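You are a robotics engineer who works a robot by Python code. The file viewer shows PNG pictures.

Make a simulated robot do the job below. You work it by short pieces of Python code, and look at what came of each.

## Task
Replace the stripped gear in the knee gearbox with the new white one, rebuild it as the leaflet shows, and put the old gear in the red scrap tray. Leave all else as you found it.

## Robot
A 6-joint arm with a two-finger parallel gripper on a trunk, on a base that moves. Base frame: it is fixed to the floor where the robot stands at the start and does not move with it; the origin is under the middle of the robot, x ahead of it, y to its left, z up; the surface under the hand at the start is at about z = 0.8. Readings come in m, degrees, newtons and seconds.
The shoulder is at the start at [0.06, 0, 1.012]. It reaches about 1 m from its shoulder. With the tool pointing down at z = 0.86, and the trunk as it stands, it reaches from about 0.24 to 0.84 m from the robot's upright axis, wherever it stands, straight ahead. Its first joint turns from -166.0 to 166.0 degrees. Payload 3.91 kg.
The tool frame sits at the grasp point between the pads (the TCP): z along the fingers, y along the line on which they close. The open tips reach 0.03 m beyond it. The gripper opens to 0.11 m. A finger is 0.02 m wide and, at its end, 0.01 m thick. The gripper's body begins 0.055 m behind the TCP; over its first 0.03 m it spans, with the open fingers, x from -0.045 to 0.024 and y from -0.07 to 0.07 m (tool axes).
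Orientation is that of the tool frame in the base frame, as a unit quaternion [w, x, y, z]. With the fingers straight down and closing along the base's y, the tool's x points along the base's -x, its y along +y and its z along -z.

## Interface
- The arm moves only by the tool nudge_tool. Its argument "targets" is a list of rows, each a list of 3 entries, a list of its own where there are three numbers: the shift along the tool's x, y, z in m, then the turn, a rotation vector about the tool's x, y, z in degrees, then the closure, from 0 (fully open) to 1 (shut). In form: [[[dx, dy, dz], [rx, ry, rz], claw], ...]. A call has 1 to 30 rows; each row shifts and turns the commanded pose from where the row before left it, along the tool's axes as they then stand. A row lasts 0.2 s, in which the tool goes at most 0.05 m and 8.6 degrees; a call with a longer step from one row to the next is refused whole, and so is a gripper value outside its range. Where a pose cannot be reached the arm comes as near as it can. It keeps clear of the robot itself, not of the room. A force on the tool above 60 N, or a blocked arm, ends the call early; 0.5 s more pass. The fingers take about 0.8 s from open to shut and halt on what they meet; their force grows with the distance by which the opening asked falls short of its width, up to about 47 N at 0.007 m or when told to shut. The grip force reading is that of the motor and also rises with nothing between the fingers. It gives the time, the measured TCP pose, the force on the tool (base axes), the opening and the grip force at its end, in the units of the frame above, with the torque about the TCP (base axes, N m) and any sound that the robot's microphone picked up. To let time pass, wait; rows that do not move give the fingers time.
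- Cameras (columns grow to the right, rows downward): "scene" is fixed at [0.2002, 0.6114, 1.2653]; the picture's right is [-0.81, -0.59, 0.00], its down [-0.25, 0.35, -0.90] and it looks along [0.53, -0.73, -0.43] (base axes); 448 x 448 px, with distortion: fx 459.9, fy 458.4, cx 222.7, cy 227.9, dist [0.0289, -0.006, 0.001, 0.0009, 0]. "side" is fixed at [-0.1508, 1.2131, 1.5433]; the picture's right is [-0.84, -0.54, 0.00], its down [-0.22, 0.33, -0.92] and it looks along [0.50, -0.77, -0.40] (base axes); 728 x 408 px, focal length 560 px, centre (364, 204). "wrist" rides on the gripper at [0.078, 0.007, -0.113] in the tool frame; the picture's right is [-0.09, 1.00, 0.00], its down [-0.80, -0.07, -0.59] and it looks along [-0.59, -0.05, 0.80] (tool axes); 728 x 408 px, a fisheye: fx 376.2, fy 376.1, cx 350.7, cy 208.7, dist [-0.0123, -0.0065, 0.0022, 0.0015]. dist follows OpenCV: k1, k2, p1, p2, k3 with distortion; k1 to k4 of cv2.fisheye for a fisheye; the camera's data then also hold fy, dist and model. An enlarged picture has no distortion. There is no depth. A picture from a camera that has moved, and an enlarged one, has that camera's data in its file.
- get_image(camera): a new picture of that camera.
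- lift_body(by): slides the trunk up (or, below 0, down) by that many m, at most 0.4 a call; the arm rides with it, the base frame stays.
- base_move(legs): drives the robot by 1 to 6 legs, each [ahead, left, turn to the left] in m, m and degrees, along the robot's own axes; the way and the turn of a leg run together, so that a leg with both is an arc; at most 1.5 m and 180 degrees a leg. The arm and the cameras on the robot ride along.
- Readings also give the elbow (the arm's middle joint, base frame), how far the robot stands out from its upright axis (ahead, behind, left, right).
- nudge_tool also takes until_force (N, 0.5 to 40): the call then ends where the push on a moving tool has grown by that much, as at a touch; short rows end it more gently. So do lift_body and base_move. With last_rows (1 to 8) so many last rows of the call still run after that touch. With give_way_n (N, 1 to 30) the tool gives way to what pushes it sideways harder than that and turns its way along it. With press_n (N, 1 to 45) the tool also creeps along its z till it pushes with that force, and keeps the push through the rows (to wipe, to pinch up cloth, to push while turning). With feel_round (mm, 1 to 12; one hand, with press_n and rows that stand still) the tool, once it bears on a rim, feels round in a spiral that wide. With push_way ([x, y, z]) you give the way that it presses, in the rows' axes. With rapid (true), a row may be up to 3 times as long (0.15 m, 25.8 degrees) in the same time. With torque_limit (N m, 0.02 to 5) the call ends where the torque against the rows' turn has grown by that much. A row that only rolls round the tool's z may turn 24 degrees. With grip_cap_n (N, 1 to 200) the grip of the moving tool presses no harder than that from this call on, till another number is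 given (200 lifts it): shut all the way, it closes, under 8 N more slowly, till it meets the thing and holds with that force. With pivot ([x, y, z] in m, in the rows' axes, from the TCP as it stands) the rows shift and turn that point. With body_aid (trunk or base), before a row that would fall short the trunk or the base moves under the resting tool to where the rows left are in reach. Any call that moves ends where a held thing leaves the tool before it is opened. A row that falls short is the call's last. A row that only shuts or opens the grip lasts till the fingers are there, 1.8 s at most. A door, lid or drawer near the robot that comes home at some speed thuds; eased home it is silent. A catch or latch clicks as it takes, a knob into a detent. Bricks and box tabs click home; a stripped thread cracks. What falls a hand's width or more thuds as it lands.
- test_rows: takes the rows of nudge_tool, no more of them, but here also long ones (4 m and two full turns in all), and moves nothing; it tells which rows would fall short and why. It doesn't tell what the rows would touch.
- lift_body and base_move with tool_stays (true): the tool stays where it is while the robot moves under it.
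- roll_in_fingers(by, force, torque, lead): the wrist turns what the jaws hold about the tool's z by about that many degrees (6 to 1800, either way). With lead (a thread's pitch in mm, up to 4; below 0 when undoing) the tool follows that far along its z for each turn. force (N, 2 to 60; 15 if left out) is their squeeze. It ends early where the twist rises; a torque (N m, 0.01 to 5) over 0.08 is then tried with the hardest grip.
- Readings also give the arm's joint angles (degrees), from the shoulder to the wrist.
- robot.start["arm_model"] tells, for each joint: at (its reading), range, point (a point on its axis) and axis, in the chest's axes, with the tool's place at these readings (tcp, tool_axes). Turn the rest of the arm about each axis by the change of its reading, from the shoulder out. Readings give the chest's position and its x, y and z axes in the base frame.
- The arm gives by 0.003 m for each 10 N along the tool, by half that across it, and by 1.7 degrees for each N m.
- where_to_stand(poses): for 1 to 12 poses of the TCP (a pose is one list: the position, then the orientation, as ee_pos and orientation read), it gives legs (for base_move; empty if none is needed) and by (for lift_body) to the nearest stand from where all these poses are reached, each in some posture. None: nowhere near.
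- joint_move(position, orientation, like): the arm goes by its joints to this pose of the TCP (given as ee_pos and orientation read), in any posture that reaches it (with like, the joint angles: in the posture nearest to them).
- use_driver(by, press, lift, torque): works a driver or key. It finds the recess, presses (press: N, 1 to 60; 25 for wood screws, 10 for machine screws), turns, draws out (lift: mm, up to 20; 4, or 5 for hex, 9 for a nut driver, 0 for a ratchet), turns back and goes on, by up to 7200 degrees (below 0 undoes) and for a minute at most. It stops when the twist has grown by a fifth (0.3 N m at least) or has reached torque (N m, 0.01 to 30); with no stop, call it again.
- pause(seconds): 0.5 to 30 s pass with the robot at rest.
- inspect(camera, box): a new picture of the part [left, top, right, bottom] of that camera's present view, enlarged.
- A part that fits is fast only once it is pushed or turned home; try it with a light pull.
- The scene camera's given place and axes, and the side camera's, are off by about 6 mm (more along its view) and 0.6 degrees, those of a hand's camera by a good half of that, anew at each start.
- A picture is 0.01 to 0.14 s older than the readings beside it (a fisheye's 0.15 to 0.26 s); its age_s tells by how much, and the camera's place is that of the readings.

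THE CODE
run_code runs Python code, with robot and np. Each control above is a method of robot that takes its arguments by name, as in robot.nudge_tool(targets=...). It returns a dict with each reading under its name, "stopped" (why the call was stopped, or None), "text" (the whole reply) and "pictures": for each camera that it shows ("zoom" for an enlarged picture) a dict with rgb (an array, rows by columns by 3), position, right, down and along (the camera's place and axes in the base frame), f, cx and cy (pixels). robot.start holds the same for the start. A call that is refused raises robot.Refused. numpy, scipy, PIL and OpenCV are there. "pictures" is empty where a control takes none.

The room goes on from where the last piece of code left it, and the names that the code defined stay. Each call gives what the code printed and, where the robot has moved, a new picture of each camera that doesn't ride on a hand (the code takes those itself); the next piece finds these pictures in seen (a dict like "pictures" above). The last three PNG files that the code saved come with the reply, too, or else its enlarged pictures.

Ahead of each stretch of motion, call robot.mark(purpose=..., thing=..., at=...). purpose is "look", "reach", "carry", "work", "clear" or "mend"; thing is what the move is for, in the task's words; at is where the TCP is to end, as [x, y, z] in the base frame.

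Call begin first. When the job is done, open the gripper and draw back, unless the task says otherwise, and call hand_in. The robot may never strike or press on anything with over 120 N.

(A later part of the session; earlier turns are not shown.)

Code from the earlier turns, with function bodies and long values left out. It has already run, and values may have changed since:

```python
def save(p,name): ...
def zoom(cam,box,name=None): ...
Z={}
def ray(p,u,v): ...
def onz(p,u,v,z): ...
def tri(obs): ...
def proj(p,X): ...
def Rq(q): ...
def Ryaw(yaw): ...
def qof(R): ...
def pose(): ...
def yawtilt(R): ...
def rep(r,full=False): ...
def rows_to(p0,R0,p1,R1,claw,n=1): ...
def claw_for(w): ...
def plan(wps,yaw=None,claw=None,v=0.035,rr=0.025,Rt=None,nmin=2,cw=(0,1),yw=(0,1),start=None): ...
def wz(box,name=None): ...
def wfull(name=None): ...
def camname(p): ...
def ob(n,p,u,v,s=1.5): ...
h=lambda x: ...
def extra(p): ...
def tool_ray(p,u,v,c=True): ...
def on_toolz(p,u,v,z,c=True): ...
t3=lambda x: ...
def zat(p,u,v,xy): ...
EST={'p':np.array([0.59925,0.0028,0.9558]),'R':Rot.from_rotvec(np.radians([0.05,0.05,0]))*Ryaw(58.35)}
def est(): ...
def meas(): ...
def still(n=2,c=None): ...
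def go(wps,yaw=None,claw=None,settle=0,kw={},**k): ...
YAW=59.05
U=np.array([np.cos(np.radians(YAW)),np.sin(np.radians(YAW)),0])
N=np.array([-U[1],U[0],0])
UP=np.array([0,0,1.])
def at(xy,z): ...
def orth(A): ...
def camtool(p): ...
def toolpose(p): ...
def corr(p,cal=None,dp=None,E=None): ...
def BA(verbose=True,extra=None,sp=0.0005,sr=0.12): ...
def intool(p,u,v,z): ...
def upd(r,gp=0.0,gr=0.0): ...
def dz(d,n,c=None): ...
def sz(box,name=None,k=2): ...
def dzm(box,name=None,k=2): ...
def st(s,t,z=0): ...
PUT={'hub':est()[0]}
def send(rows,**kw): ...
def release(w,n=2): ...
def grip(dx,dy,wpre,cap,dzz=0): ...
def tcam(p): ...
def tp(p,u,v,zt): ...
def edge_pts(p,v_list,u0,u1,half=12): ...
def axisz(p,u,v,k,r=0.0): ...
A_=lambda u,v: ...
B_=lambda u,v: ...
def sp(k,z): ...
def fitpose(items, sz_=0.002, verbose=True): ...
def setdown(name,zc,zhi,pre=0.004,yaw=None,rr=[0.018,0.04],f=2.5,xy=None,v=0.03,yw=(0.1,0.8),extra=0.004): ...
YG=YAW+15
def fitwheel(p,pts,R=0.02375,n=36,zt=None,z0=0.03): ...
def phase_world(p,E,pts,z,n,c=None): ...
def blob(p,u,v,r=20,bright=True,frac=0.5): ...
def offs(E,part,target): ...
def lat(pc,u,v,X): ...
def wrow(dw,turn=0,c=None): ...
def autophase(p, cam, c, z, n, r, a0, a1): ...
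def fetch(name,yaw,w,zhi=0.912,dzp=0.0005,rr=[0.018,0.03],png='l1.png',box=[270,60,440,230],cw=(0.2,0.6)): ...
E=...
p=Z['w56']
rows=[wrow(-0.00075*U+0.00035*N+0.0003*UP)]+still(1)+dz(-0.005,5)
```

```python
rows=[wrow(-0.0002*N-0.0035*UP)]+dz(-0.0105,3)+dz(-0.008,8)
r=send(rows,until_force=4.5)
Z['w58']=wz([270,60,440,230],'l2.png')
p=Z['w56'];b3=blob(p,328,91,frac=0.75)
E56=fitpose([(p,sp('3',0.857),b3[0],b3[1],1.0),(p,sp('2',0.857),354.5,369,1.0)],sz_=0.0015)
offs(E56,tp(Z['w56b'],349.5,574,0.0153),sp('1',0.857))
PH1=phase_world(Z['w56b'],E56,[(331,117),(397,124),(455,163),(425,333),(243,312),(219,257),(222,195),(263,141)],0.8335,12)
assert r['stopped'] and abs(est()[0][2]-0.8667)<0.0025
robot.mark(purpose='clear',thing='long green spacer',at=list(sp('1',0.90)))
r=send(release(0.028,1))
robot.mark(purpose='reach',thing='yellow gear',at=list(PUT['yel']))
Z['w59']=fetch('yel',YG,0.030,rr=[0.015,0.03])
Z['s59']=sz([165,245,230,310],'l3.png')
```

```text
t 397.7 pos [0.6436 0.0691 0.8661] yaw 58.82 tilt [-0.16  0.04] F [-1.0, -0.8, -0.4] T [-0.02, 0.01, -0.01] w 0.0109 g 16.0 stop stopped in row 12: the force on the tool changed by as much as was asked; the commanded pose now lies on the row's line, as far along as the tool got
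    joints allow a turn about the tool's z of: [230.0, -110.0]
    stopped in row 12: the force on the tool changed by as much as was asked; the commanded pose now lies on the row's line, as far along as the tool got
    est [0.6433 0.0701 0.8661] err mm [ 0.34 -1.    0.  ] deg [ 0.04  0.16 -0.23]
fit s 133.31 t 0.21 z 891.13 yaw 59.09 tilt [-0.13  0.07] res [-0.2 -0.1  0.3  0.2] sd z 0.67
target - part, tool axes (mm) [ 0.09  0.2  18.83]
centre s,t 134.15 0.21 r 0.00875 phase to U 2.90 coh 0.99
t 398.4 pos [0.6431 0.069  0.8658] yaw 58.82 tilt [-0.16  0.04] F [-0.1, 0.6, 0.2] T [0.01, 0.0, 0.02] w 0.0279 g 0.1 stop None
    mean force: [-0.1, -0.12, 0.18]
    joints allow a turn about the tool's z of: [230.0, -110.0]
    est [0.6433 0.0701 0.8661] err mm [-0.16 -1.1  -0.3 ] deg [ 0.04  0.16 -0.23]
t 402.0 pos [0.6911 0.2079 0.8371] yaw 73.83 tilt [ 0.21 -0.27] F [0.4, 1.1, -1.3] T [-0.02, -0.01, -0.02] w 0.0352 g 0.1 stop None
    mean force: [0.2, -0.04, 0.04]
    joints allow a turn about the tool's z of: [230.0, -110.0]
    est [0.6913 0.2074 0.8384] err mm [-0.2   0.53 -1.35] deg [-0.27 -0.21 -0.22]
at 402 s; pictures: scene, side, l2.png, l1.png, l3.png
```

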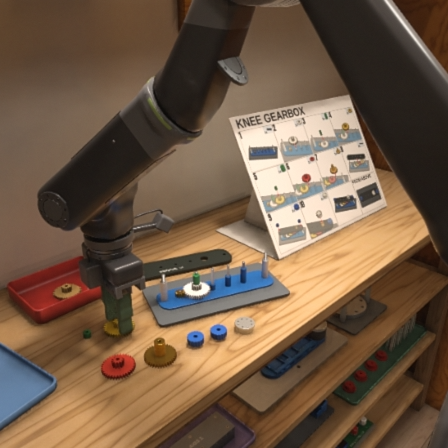

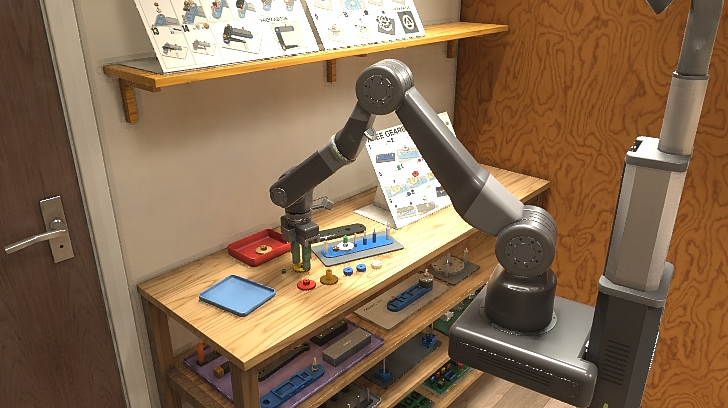

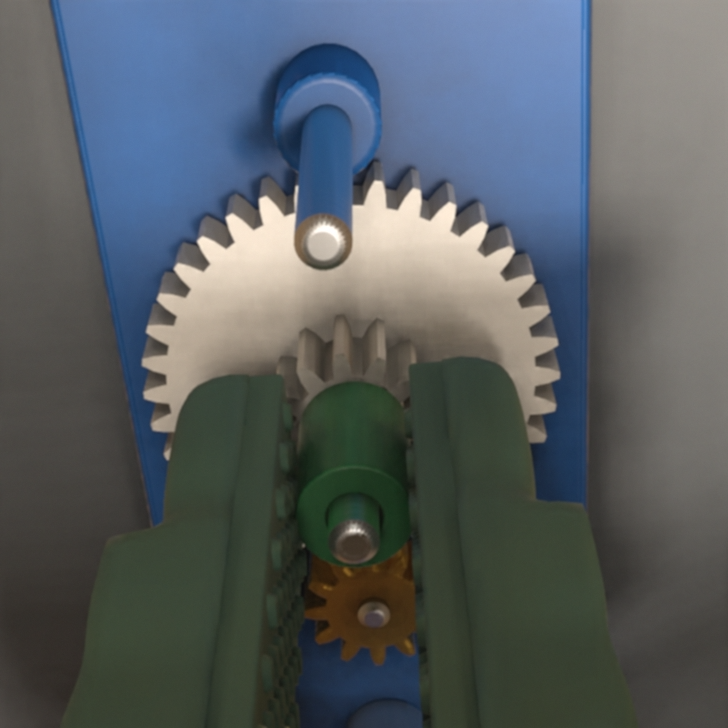

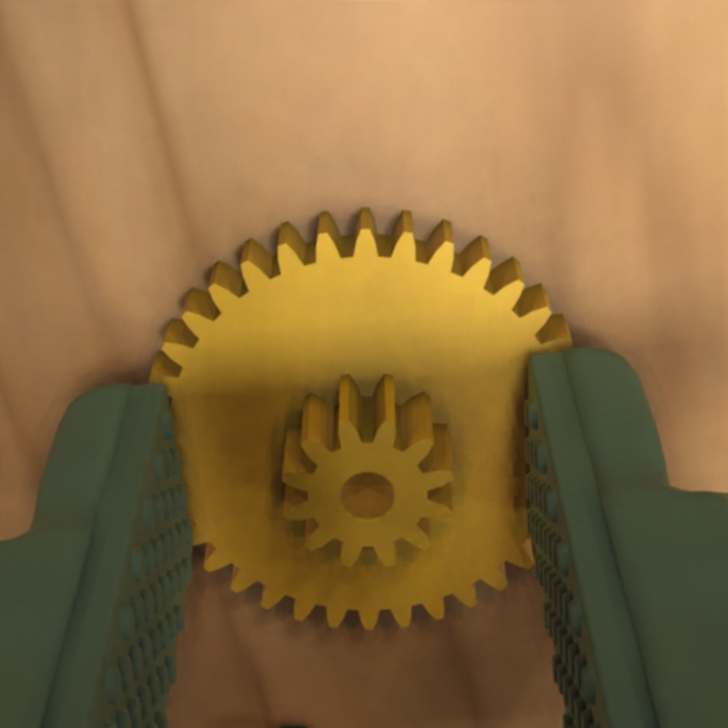

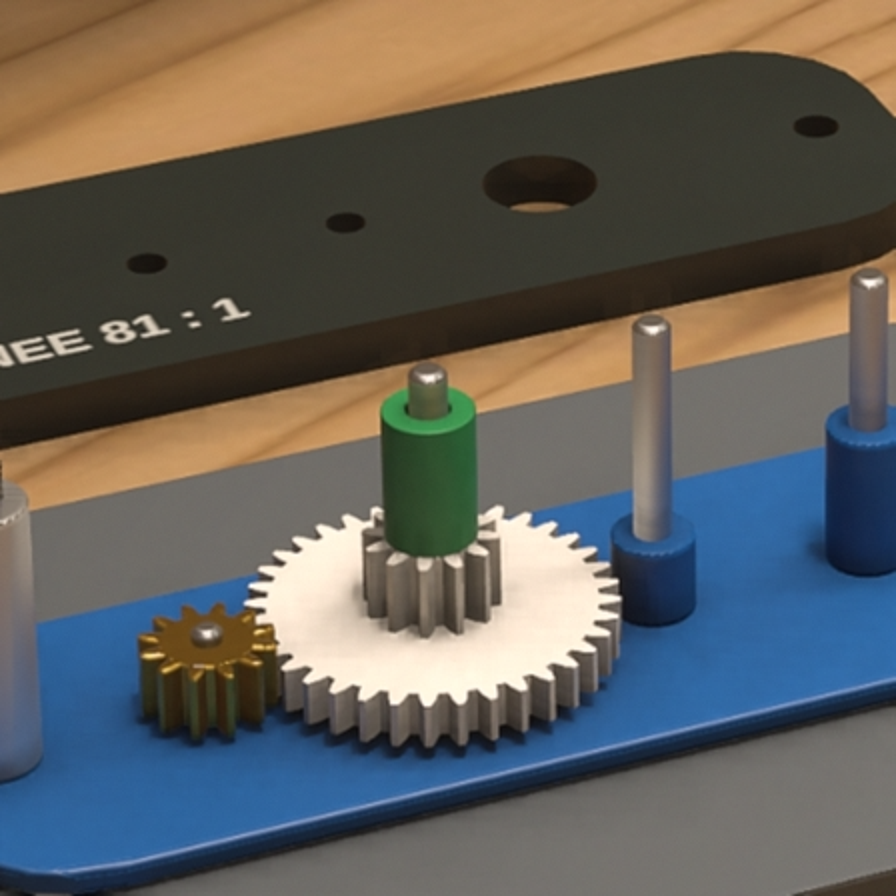

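```python
d=tp(Z['w59'],368,495,0.0183);print(d*1000)
r=grip(float(d[0]),float(d[1]),0.023,18)
Z['w60']=wz([270,60,440,230])
robot.mark(purpose='carry',thing='yellow gear',at=list(sp('2',0.8607)))
r=go([at(est()[0],0.918),sp('2',0.918),sp('2',0.8945)],rr=[0.025,0.012],v=0.03,settle=3,yaw=77.4,yw=(0.2,0.7))
Z['w61']=wz([270,0,470,200],'l1.png')
Z['w61b']=wz([270,60,440,230],'l3.png')
Z['s61']=sz([187,245,237,295],'l2.png')
print(proj(corr(Z['w61'],E=est()),[sp('4',0.857),sp('3',0.857),sp('2',0.857)]))
print(autophase(Z['w61b'],tcam(Z['w61b']),[0,0],0.0283,36,0.0225,-30,30))
```

```text
[-0.0932  1.3041 18.3   ]
t 404.1 pos [0.6895 0.2075 0.8375] yaw 73.83 tilt [ 0.14 -0.18] F [0.2, 0.7, 0.3] T [0.0, 0.01, 0.02] w 0.0129 g 14.8 stop None
    mean force: [-0.01, 0.01, 0.05]
    joints allow a turn about the tool's z of: [230.0, -110.0]
    est [0.6901 0.2078 0.8384] err mm [-0.57 -0.32 -0.95] deg [-0.18 -0.14 -0.22]
t 407.2 pos [0.6284 0.0459 0.8948] yaw 77.18 tilt [0. 0.] F [0.2, -0.4, 1.0] T [-0.05, -0.02, 0.0] w 0.0129 g 14.9 stop None
    mean force: [0.05, -0.12, -0.04]
    joints allow a turn about the tool's z of: [250.0, -90.0]
    est [0.6287 0.0455 0.8945] err mm [-0.34  0.4   0.3 ] deg [-0.   -0.   -0.22]
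[[423.5752 102.5306]
 [353.4808 365.1645]
 [298.1991 572.2976]]
(np.float64(-4.995874789048131), np.float64(77.18276565433484))
at 407 s; pictures: scene, side, l1.png, l3.png, l2.png
```

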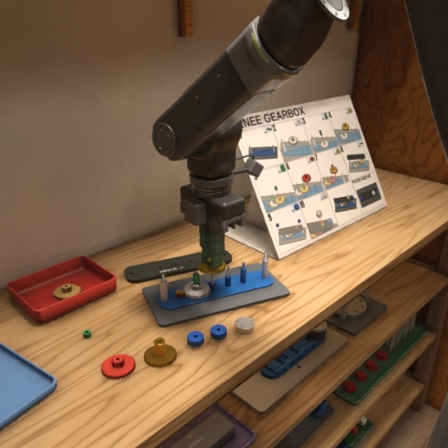

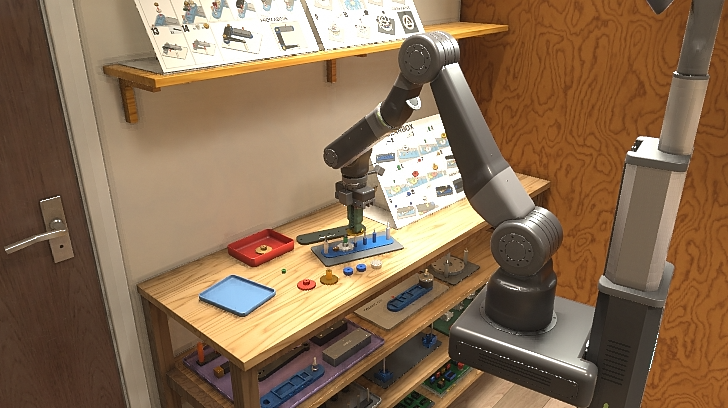

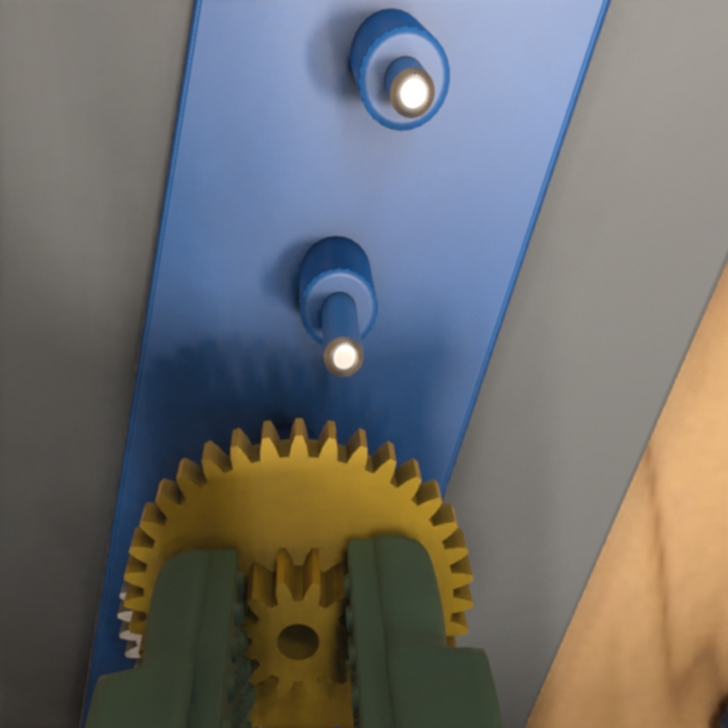

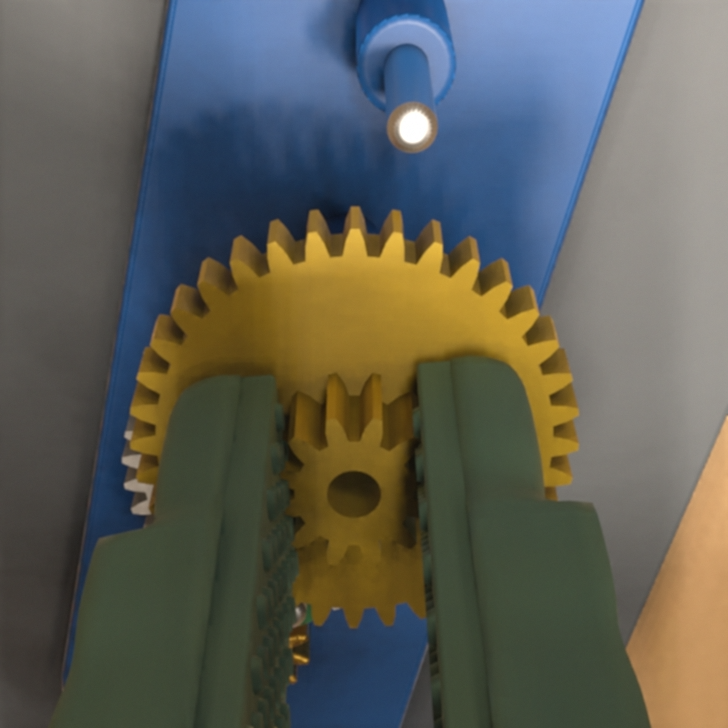

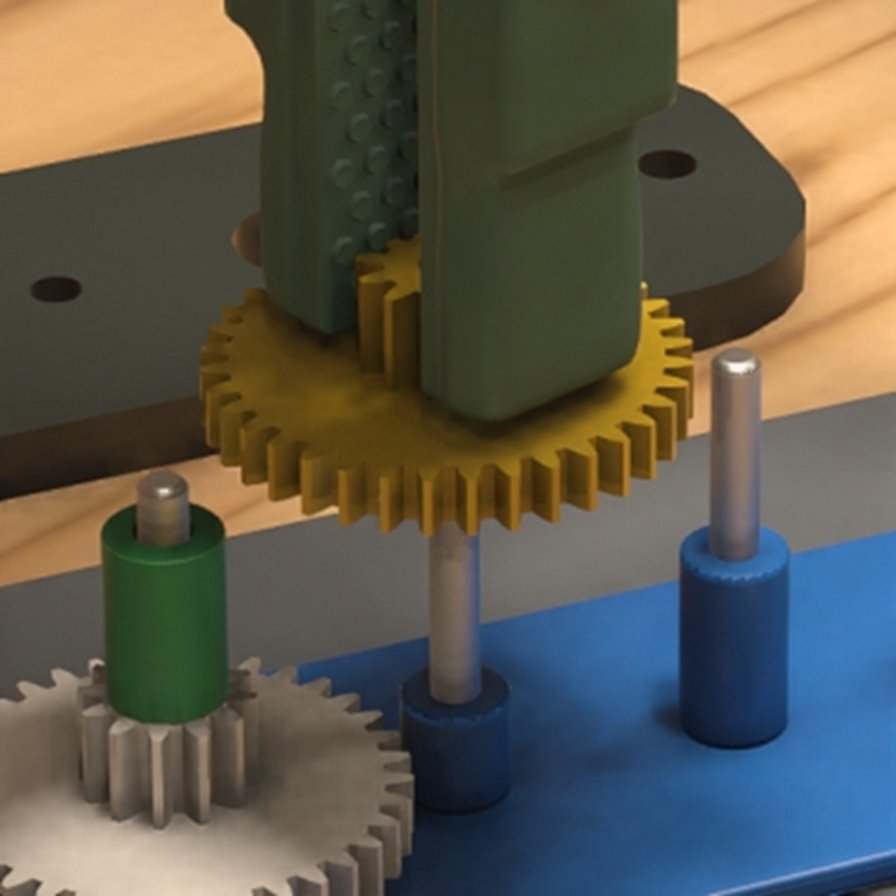

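```python
p=Z['w61']
b4=blob(p,413,92,frac=0.75);b3=blob(p,344,356,frac=0.75);print(b4,b3)
E=fitpose([(p,sp('4',0.857),b4[0],b4[1],1.0),(p,sp('3',0.857),b3[0],b3[1],1.0)],sz_=0.0015)
yp=[(356,230),(396,233),(435,244),(473,261),(315,233),(276,245),(240,263),(354,628),(321,624),(388,626)]
C,ph,_=fitwheel(Z['w61b'],yp,R=0.02351)
print(tp(Z['w61b'],354,494,0.0183)*1000)
d=offs(E,C,sp('2',0.857));dw=E[1].apply(d);print('world',dw*1000,'along U',dw@U*1000,'N',dw@N*1000)
pc=corr(Z['s61']);a,q=lat(pc,h(446.5),h(375),sp('2',0));b,_=lat(pc,h(454),h(560),sp('2',0));print(a,b,q,'wrist along q',dw[:2]@q*1000)
```

```text
(413.1831442463533, 92.3646677471637, 617) (344.30679156908667, 356.0655737704918, 427)
fit s 104.64 t 1.71 z 895.09 yaw 77.34 tilt [ 0.01 -0.01] res [-0.1 -0.2  0.1  0.2] sd z 0.69
centre mm [-0.38  0.25 28.77] r 23.72 phase 4.82 rms 0.12
[ 0.1435 -0.0753 18.3   ]
target - part, tool axes (mm) [ 1.4  -1.29  9.33]
world [ 0.9543 -1.6491 -9.3249] along U -0.9234972785679549 N -1.6665037295799219
0.7290790818808169 0.2342516727334183 [0.7958 0.6055] wrist along q -0.2390569407224235
at 407 s; pictures: none, as the robot has not moved
```

```python
EST['p']=E[0].copy()
rows=[wrow(np.array([0.00075,-0.0018,-0.0008]),turn=-0.6)]+still(1)+dz(-0.007,7)
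r=send(rows+still(2),until_force=5)
Z['w62']=wz([270,0,470,200],'l1.png')
Z['s62']=sz([187,245,237,295],'l2.png')
print(autophase(Z['w62'],tcam(Z['w62']),[0,0],0.0287,36,0.0225,-30,30))
```

```text
t 409.1 pos [0.6287 0.0436 0.8919] yaw 77.66 tilt [-0.02 -0.16] F [0.0, 0.6, 0.7] T [0.02, 0.01, 0.0] w 0.0129 g 14.3 stop stopped in row 7: the force on the tool changed by as much as was asked; the commanded pose now lies on the row's line, as far along as the tool got
    joints allow a turn about the tool's z of: [250.0, -90.0]
    stopped in row 7: the force on the tool changed by as much as was asked; the commanded pose now lies on the row's line, as far along as the tool got
    est [0.6287 0.0449 0.8919] err mm [-0.   -1.33  0.  ] deg [-0.16  0.02 -0.34]
(np.float64(-4.951421019023339), np.float64(64.01015661687444))
at 409 s; pictures: scene, side, l1.png, l2.png
```

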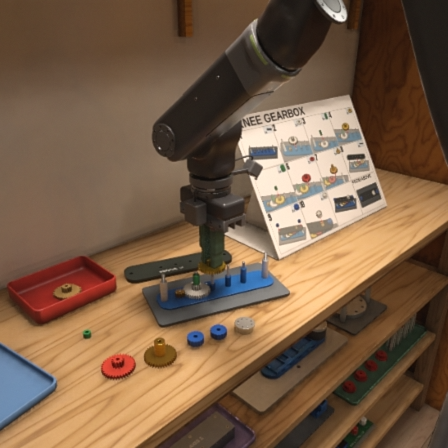

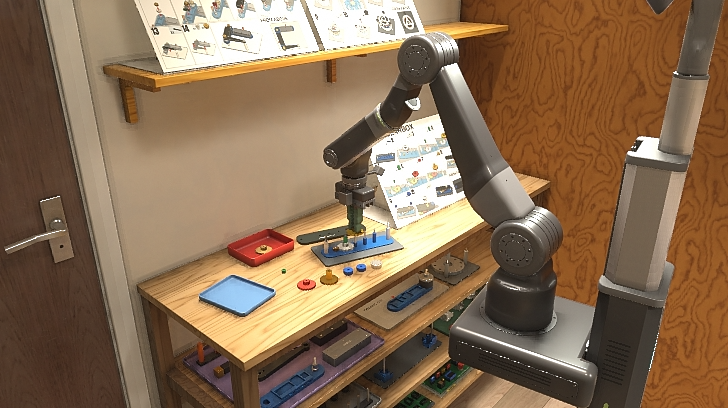

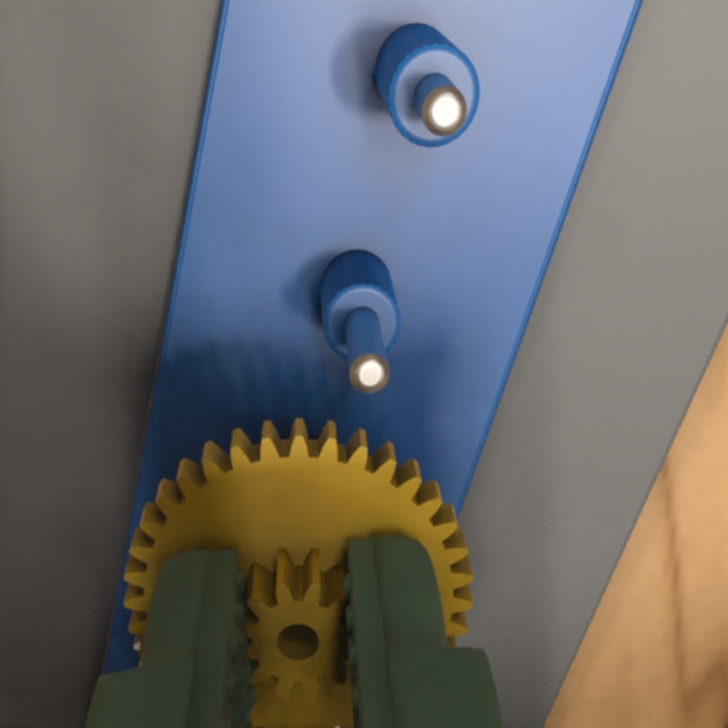

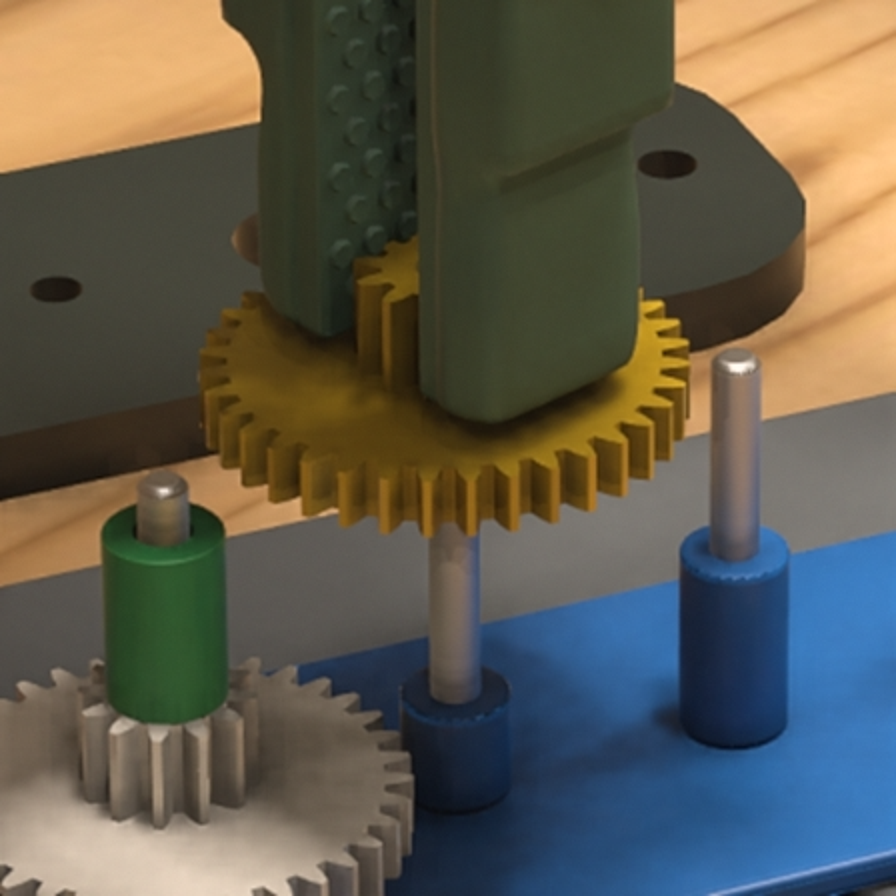

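```python
def measure(p,tips,part,k,sp_=None,wheel=None,shaft=None):
    it=[]
    for kk,(u,v) in tips.items():
        b=blob(p,u,v,frac=0.75);it.append((p,sp(kk,0.867 if kk in 'AB' else 0.857),b[0],b[1],1.0))
    E=fitpose(it,sz_=0.0015)
    d=offs(E,part,sp(k,0.857));dw=E[1].apply(d);print('wrist: world',dw*1000,'along U %.2f N %.2f'%(dw@U*1000,dw@N*1000))
    if sp_ is not None:
        pc=corr(sp_);a,q=lat(pc,h(wheel[0]),h(wheel[1]),sp(k,0));b,_=lat(pc,h(shaft[0]),h(shaft[1]),sp(k,0))
        print('scene along q %.2f'%(b-a),q,'wrist along q %.2f'%(dw[:2]@q*1000))
    return E,dw
E,dw=measure(Z['w62'],{'4':(445,111),'3':(370,373)},C,'2',Z['s62'],(444,378),(454,560))
```

```text
fit s 104.02 t -1.49 z 893.22 yaw 77.86 tilt [-0.01 -0.14] res [-0.1 -0.2  0.1  0.2] sd z 0.69
target - part, tool axes (mm) [-0.3   1.55  7.45]
wrist: world [-1.4586  0.5998 -7.4526] along U -0.24 N 1.56
scene along q -0.74 [0.7956 0.6058] wrist along q -0.80
at 409 s; pictures: none, as the robot has not moved
```

```python
EST['p']=np.array([E[0][0],E[0][1],0.8925])
m=np.array([-0.0014,0.0006,0])
rows=[wrow(m/4-0.00025*UP)]*4+still(1)+dz(-0.005,6)
r=send(rows+still(2),until_force=6)
Z['w63']=wz([270,0,470,200],'l1.png')
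Z['s63']=sz([187,245,237,295],'l2.png')
print(autophase(Z['w63'],tcam(Z['w63']),[0,0],0.0287,36,0.0225,-30,30))
```

```text
t 411.9 pos [0.6289 0.0445 0.8866] yaw 77.66 tilt [0. 0.] F [1.2, 1.4, 0.6] T [0.04, -0.03, 0.01] w 0.0129 g 14.4 stop None
    mean force: [0.7, 1.33, 0.26]
    joints allow a turn about the tool's z of: [250.0, -90.0]
    est [0.629  0.0451 0.8865] err mm [-0.08 -0.64  0.1 ] deg [-0.   -0.   -0.34]
(np.float64(-4.952521986378406), np.float64(71.00236677341665))
at 412 s; pictures: scene, side, l1.png, l2.png
```

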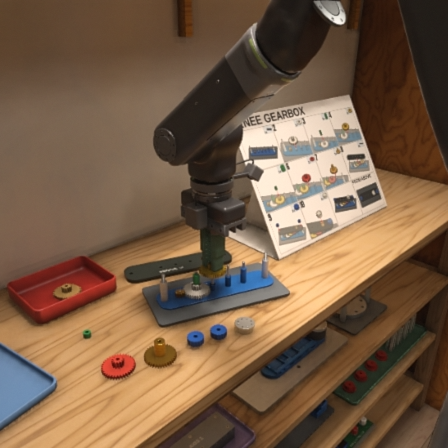

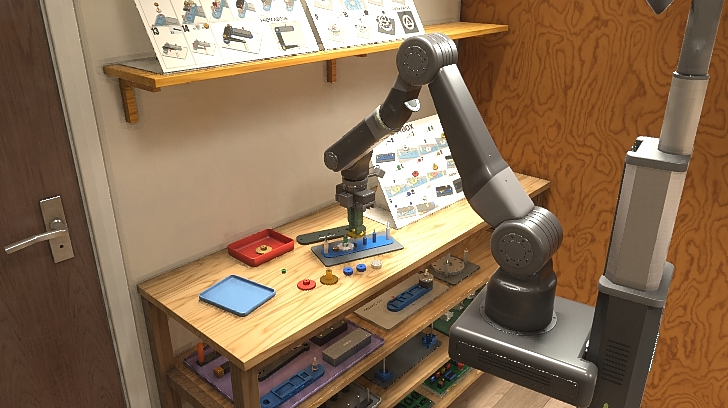

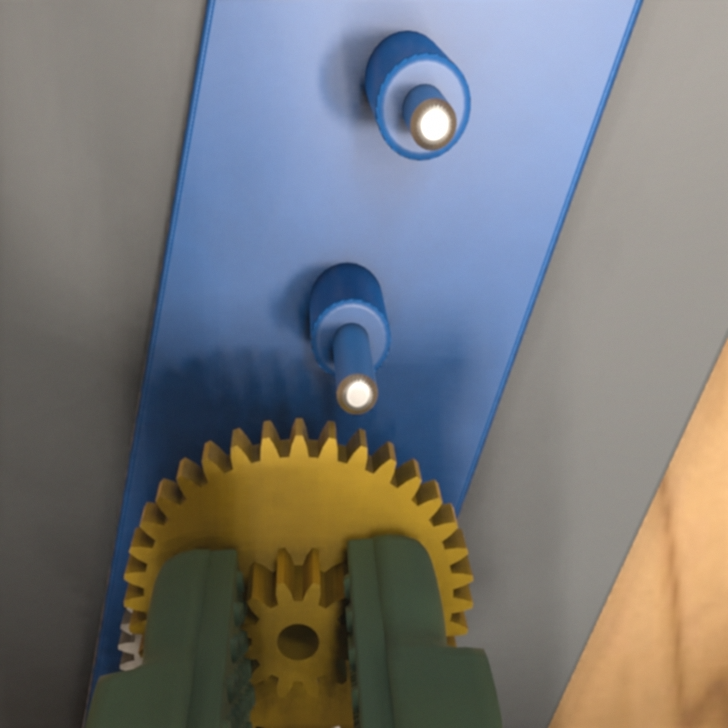

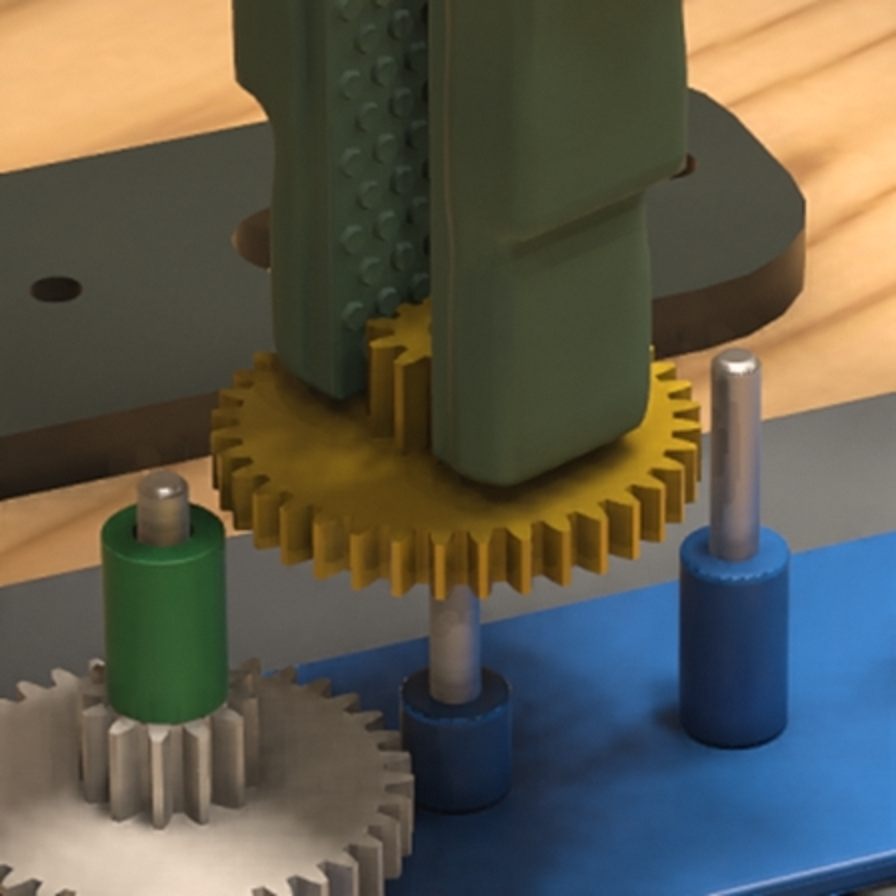

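```python
rows=[wrow(np.array([0.0001,0.0002,-0.002]))]+dz(-0.0125,4)+dz(-0.015,15)
r=send(rows,until_force=5)
r=send(still(2))
Z['w64']=wz([270,60,440,230],'l1.png')
Z['s64']=sz([180,255,240,315],'l2.png')
print(autophase(Z['w64'],tcam(Z['w64']),[0,0],0.0287,36,0.0225,-50,-10))
```

```text
t 416.4 pos [0.6276 0.0444 0.8603] yaw 77.66 tilt [0. 0.] F [0.6, -0.1, -0.9] T [0.01, -0.06, -0.01] w 0.0129 g 15.2 stop stopped in row 20: the force on the tool changed by as much as was asked; the commanded pose now lies on the row's line, as far along as the tool got
    joints allow a turn about the tool's z of: [250.0, -90.0]
    stopped in row 20: the force on the tool changed by as much as was asked; the commanded pose now lies on the row's line, as far along as the tool got
    est [0.6291 0.0453 0.8603] err mm [-1.48 -0.94  0.  ] deg [-0.   -0.   -0.34]
t 416.8 pos [0.6281 0.0443 0.8605] yaw 77.66 tilt [-0.09 -0.07] F [-0.5, -0.3, -0.5] T [0.01, 0.03, 0.0] w 0.0129 g 14.5 stop None
    mean force: [0.69, 0.4, -0.43]
    joints allow a turn about the tool's z of: [250.0, -90.0]
    est [0.6291 0.0453 0.8603] err mm [-0.98 -1.04  0.2 ] deg [-0.07  0.09 -0.34]
(np.float64(-4.785719698294681), np.float64(39.0580486331007))
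at 417 s; pictures: scene, side, l1.png, l2.png
```

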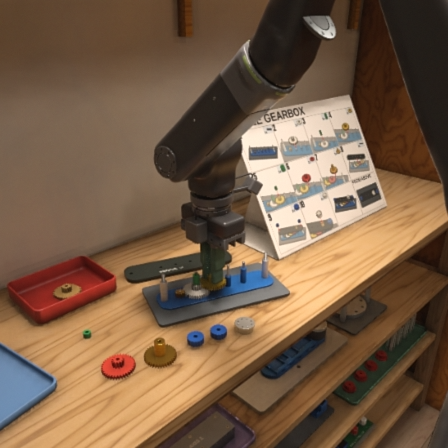

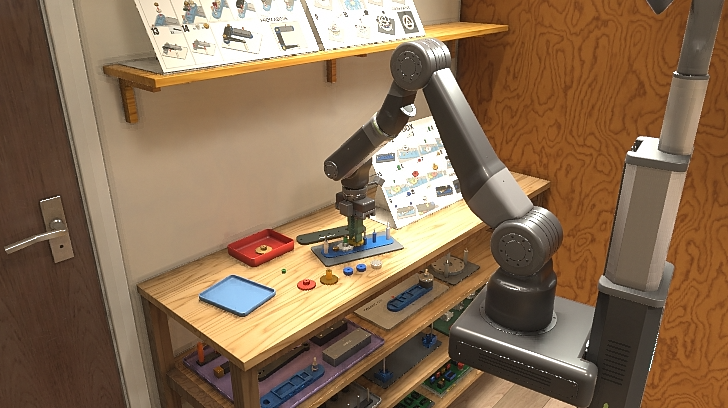

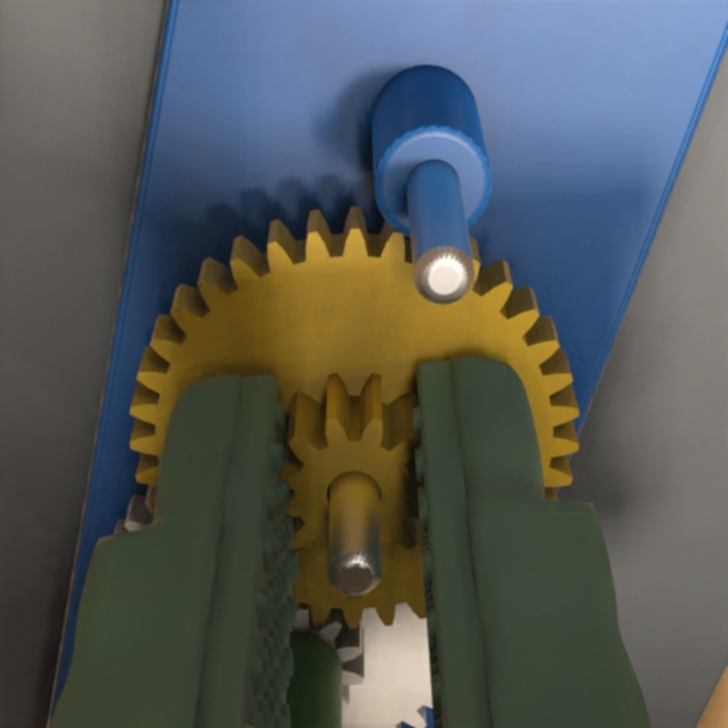

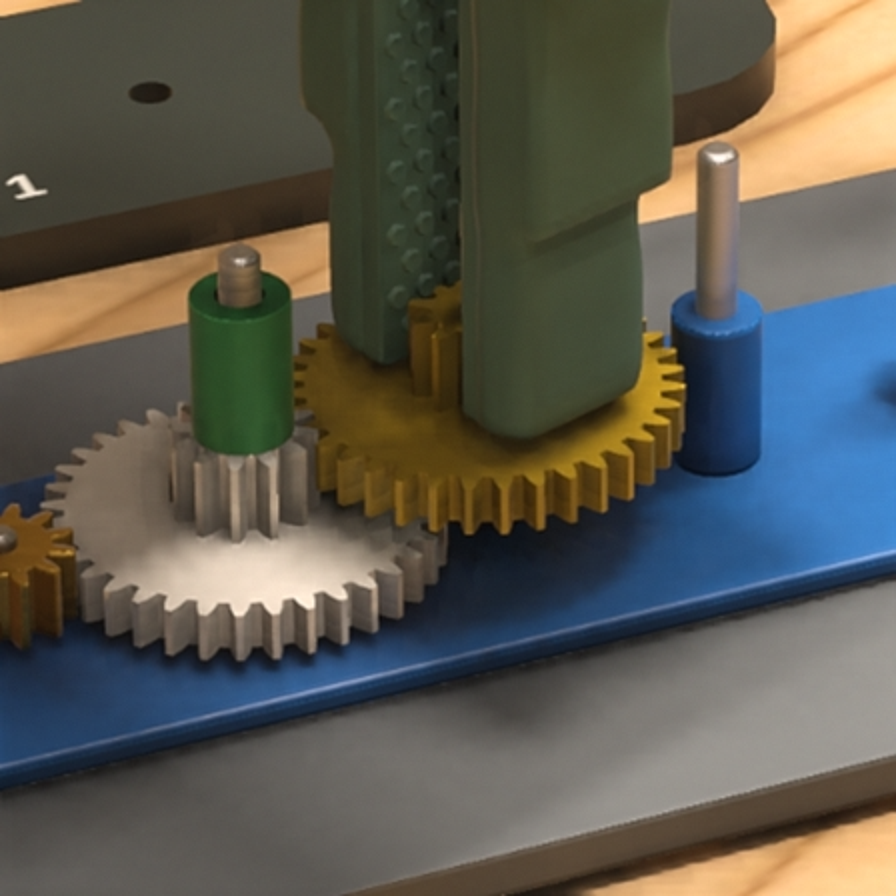

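```python
EST['p'][2]=0.8606
robot.mark(purpose='clear',thing='yellow gear',at=list(sp('2',0.90)))
r=send(release(0.030,1))
robot.mark(purpose='reach',thing='short green spacer',at=list(PUT['ss']))
Z['w65']=fetch('ss',YAW,0.026,rr=[0.015,0.03],dzp=0.0008)
Z['w65b']=wz([320,115,390,185],'l2.png')
Z['s65']=sz([180,255,240,315],'l3.png')
```

```text
t 417.6 pos [0.6276 0.0443 0.8598] yaw 77.66 tilt [-0.09 -0.07] F [0.7, 0.1, -0.1] T [-0.02, 0.01, 0.02] w 0.0298 g 0.0 stop None
    mean force: [0.19, 0.62, 0.55]
    joints allow a turn about the tool's z of: [250.0, -90.0]
    est [0.6291 0.0453 0.8606] err mm [-1.48 -1.04 -0.8 ] deg [-0.07  0.09 -0.34]
t 421.5 pos [0.7155 0.2502 0.8327] yaw 58.98 tilt [ 0.01 -0.26] F [-0.2, 0.2, 0.4] T [0.01, -0.05, 0.0] w 0.0255 g 0.1 stop None
    mean force: [-0.35, 0.15, 0.25]
    joints allow a turn about the tool's z of: [210.0, -130.0]
    est [0.717  0.2503 0.8336] err mm [-1.52 -0.05 -0.85] deg [-0.26 -0.01 -0.07]
at 422 s; pictures: scene, side, l1.png, l2.png, l3.png
```

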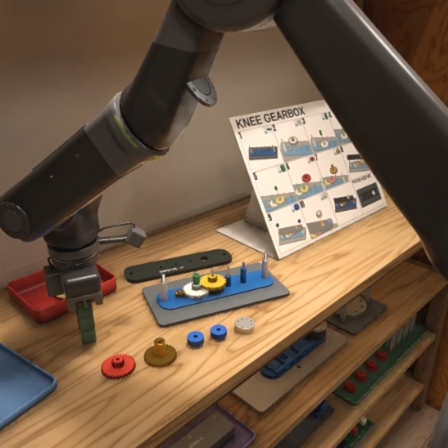

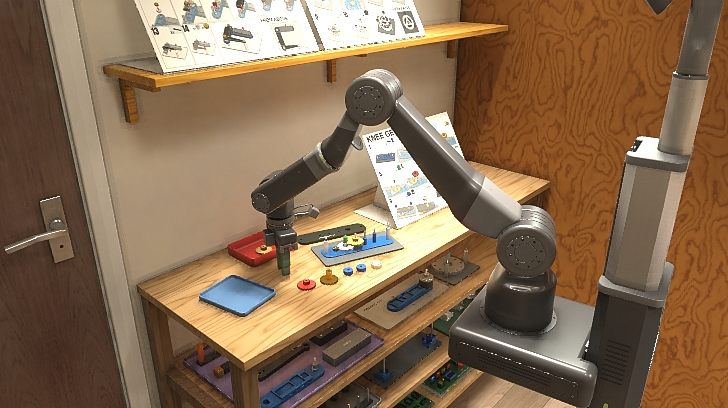

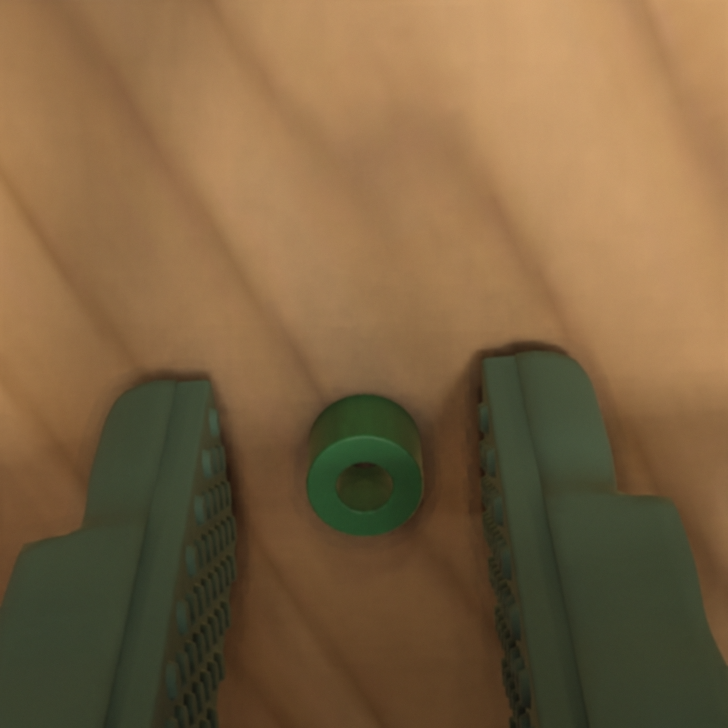

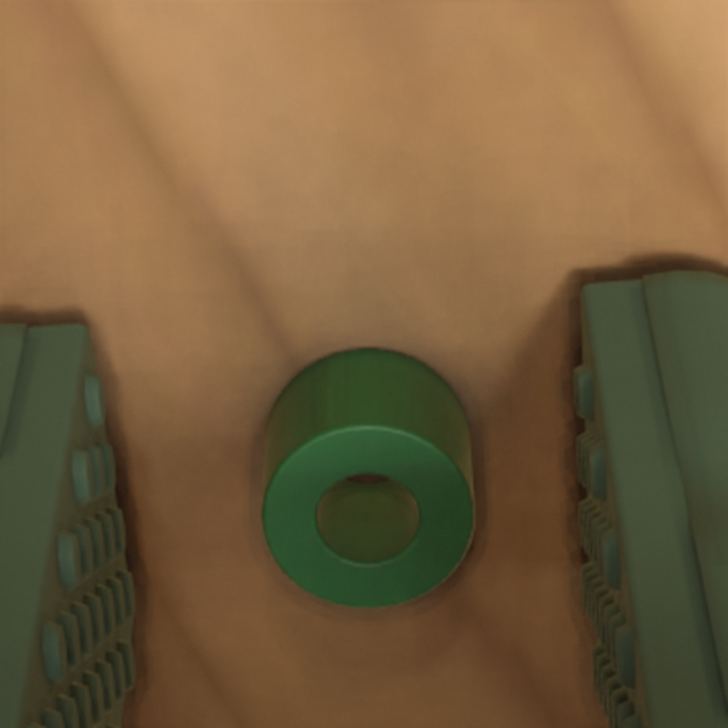

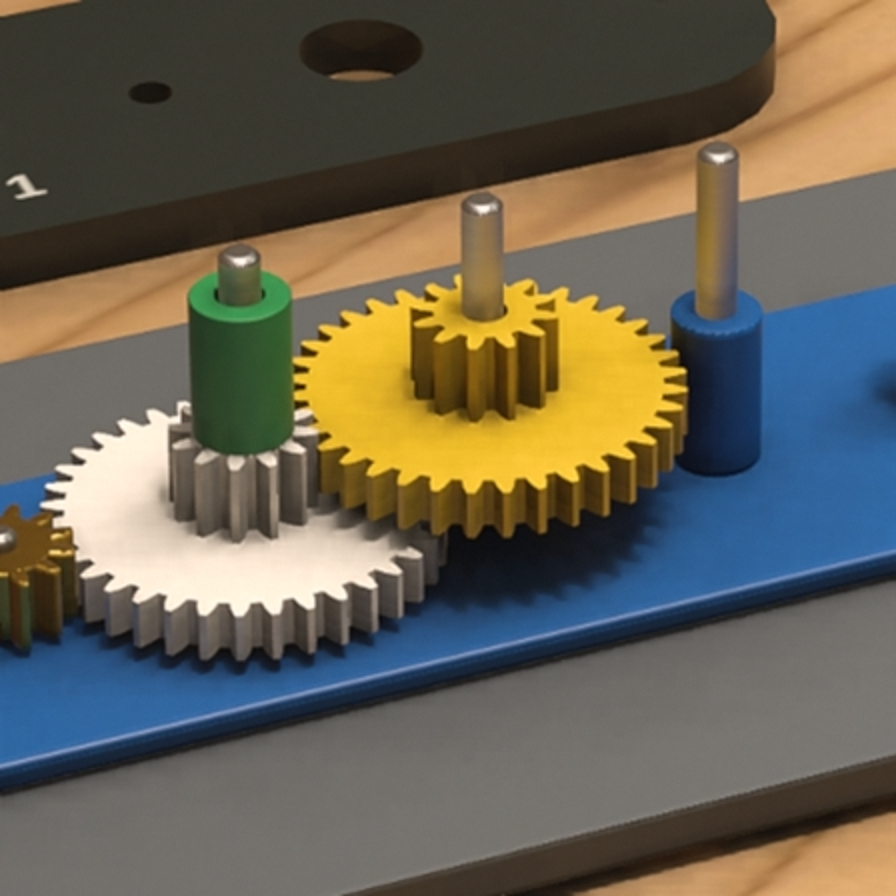

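```python
r=grip(-0.0003,0.0011,0.018,12)
Z['w66']=wz([320,115,390,185])
robot.mark(purpose='carry',thing='short green spacer',at=list(sp('2',0.8725)))
r=go([at(est()[0],0.912),sp('2',0.912),sp('2',0.890)],rr=[0.035,0.011],v=0.03,settle=3,yaw=YAW)
Z['w67']=wz([250,0,450,200],'l1.png')
Z['w67b']=wz([320,115,390,185],'l2.png')
Z['s67']=sz([195,248,230,283],'l3.png')
print(proj(corr(Z['w67'],E=est()),[sp('4',0.857),sp('3',0.857),sp('2',0.857)]))
```

```text
t 423.5 pos [0.7155 0.2506 0.8325] yaw 58.98 tilt [ 0.01 -0.26] F [0.6, 0.4, 1.4] T [0.01, -0.01, 0.0] w 0.011 g 18.1 stop None
    mean force: [-0.19, -0.06, 0.26]
    joints allow a turn about the tool's z of: [210.0, -130.0]
    est [0.7162 0.2511 0.8336] err mm [-0.73 -0.48 -1.05] deg [-0.26 -0.01 -0.07]
t 427.0 pos [0.6272 0.0463 0.8906] yaw 58.98 tilt [ 0.11 -0.2 ] F [0.7, -0.3, 0.1] T [0.0, 0.0, 0.0] w 0.011 g 19.0 stop None
    mean force: [0.09, 0.29, 0.15]
    joints allow a turn about the tool's z of: [230.0, -110.0]
    est [0.6287 0.0455 0.89  ] err mm [-1.54  0.8   0.6 ] deg [-0.2  -0.11 -0.07]
[[326.3136  85.721 ]
 [353.1679 366.7139]
 [374.0894 585.629 ]]
at 427 s; pictures: scene, side, l1.png, l2.png, l3.png
```

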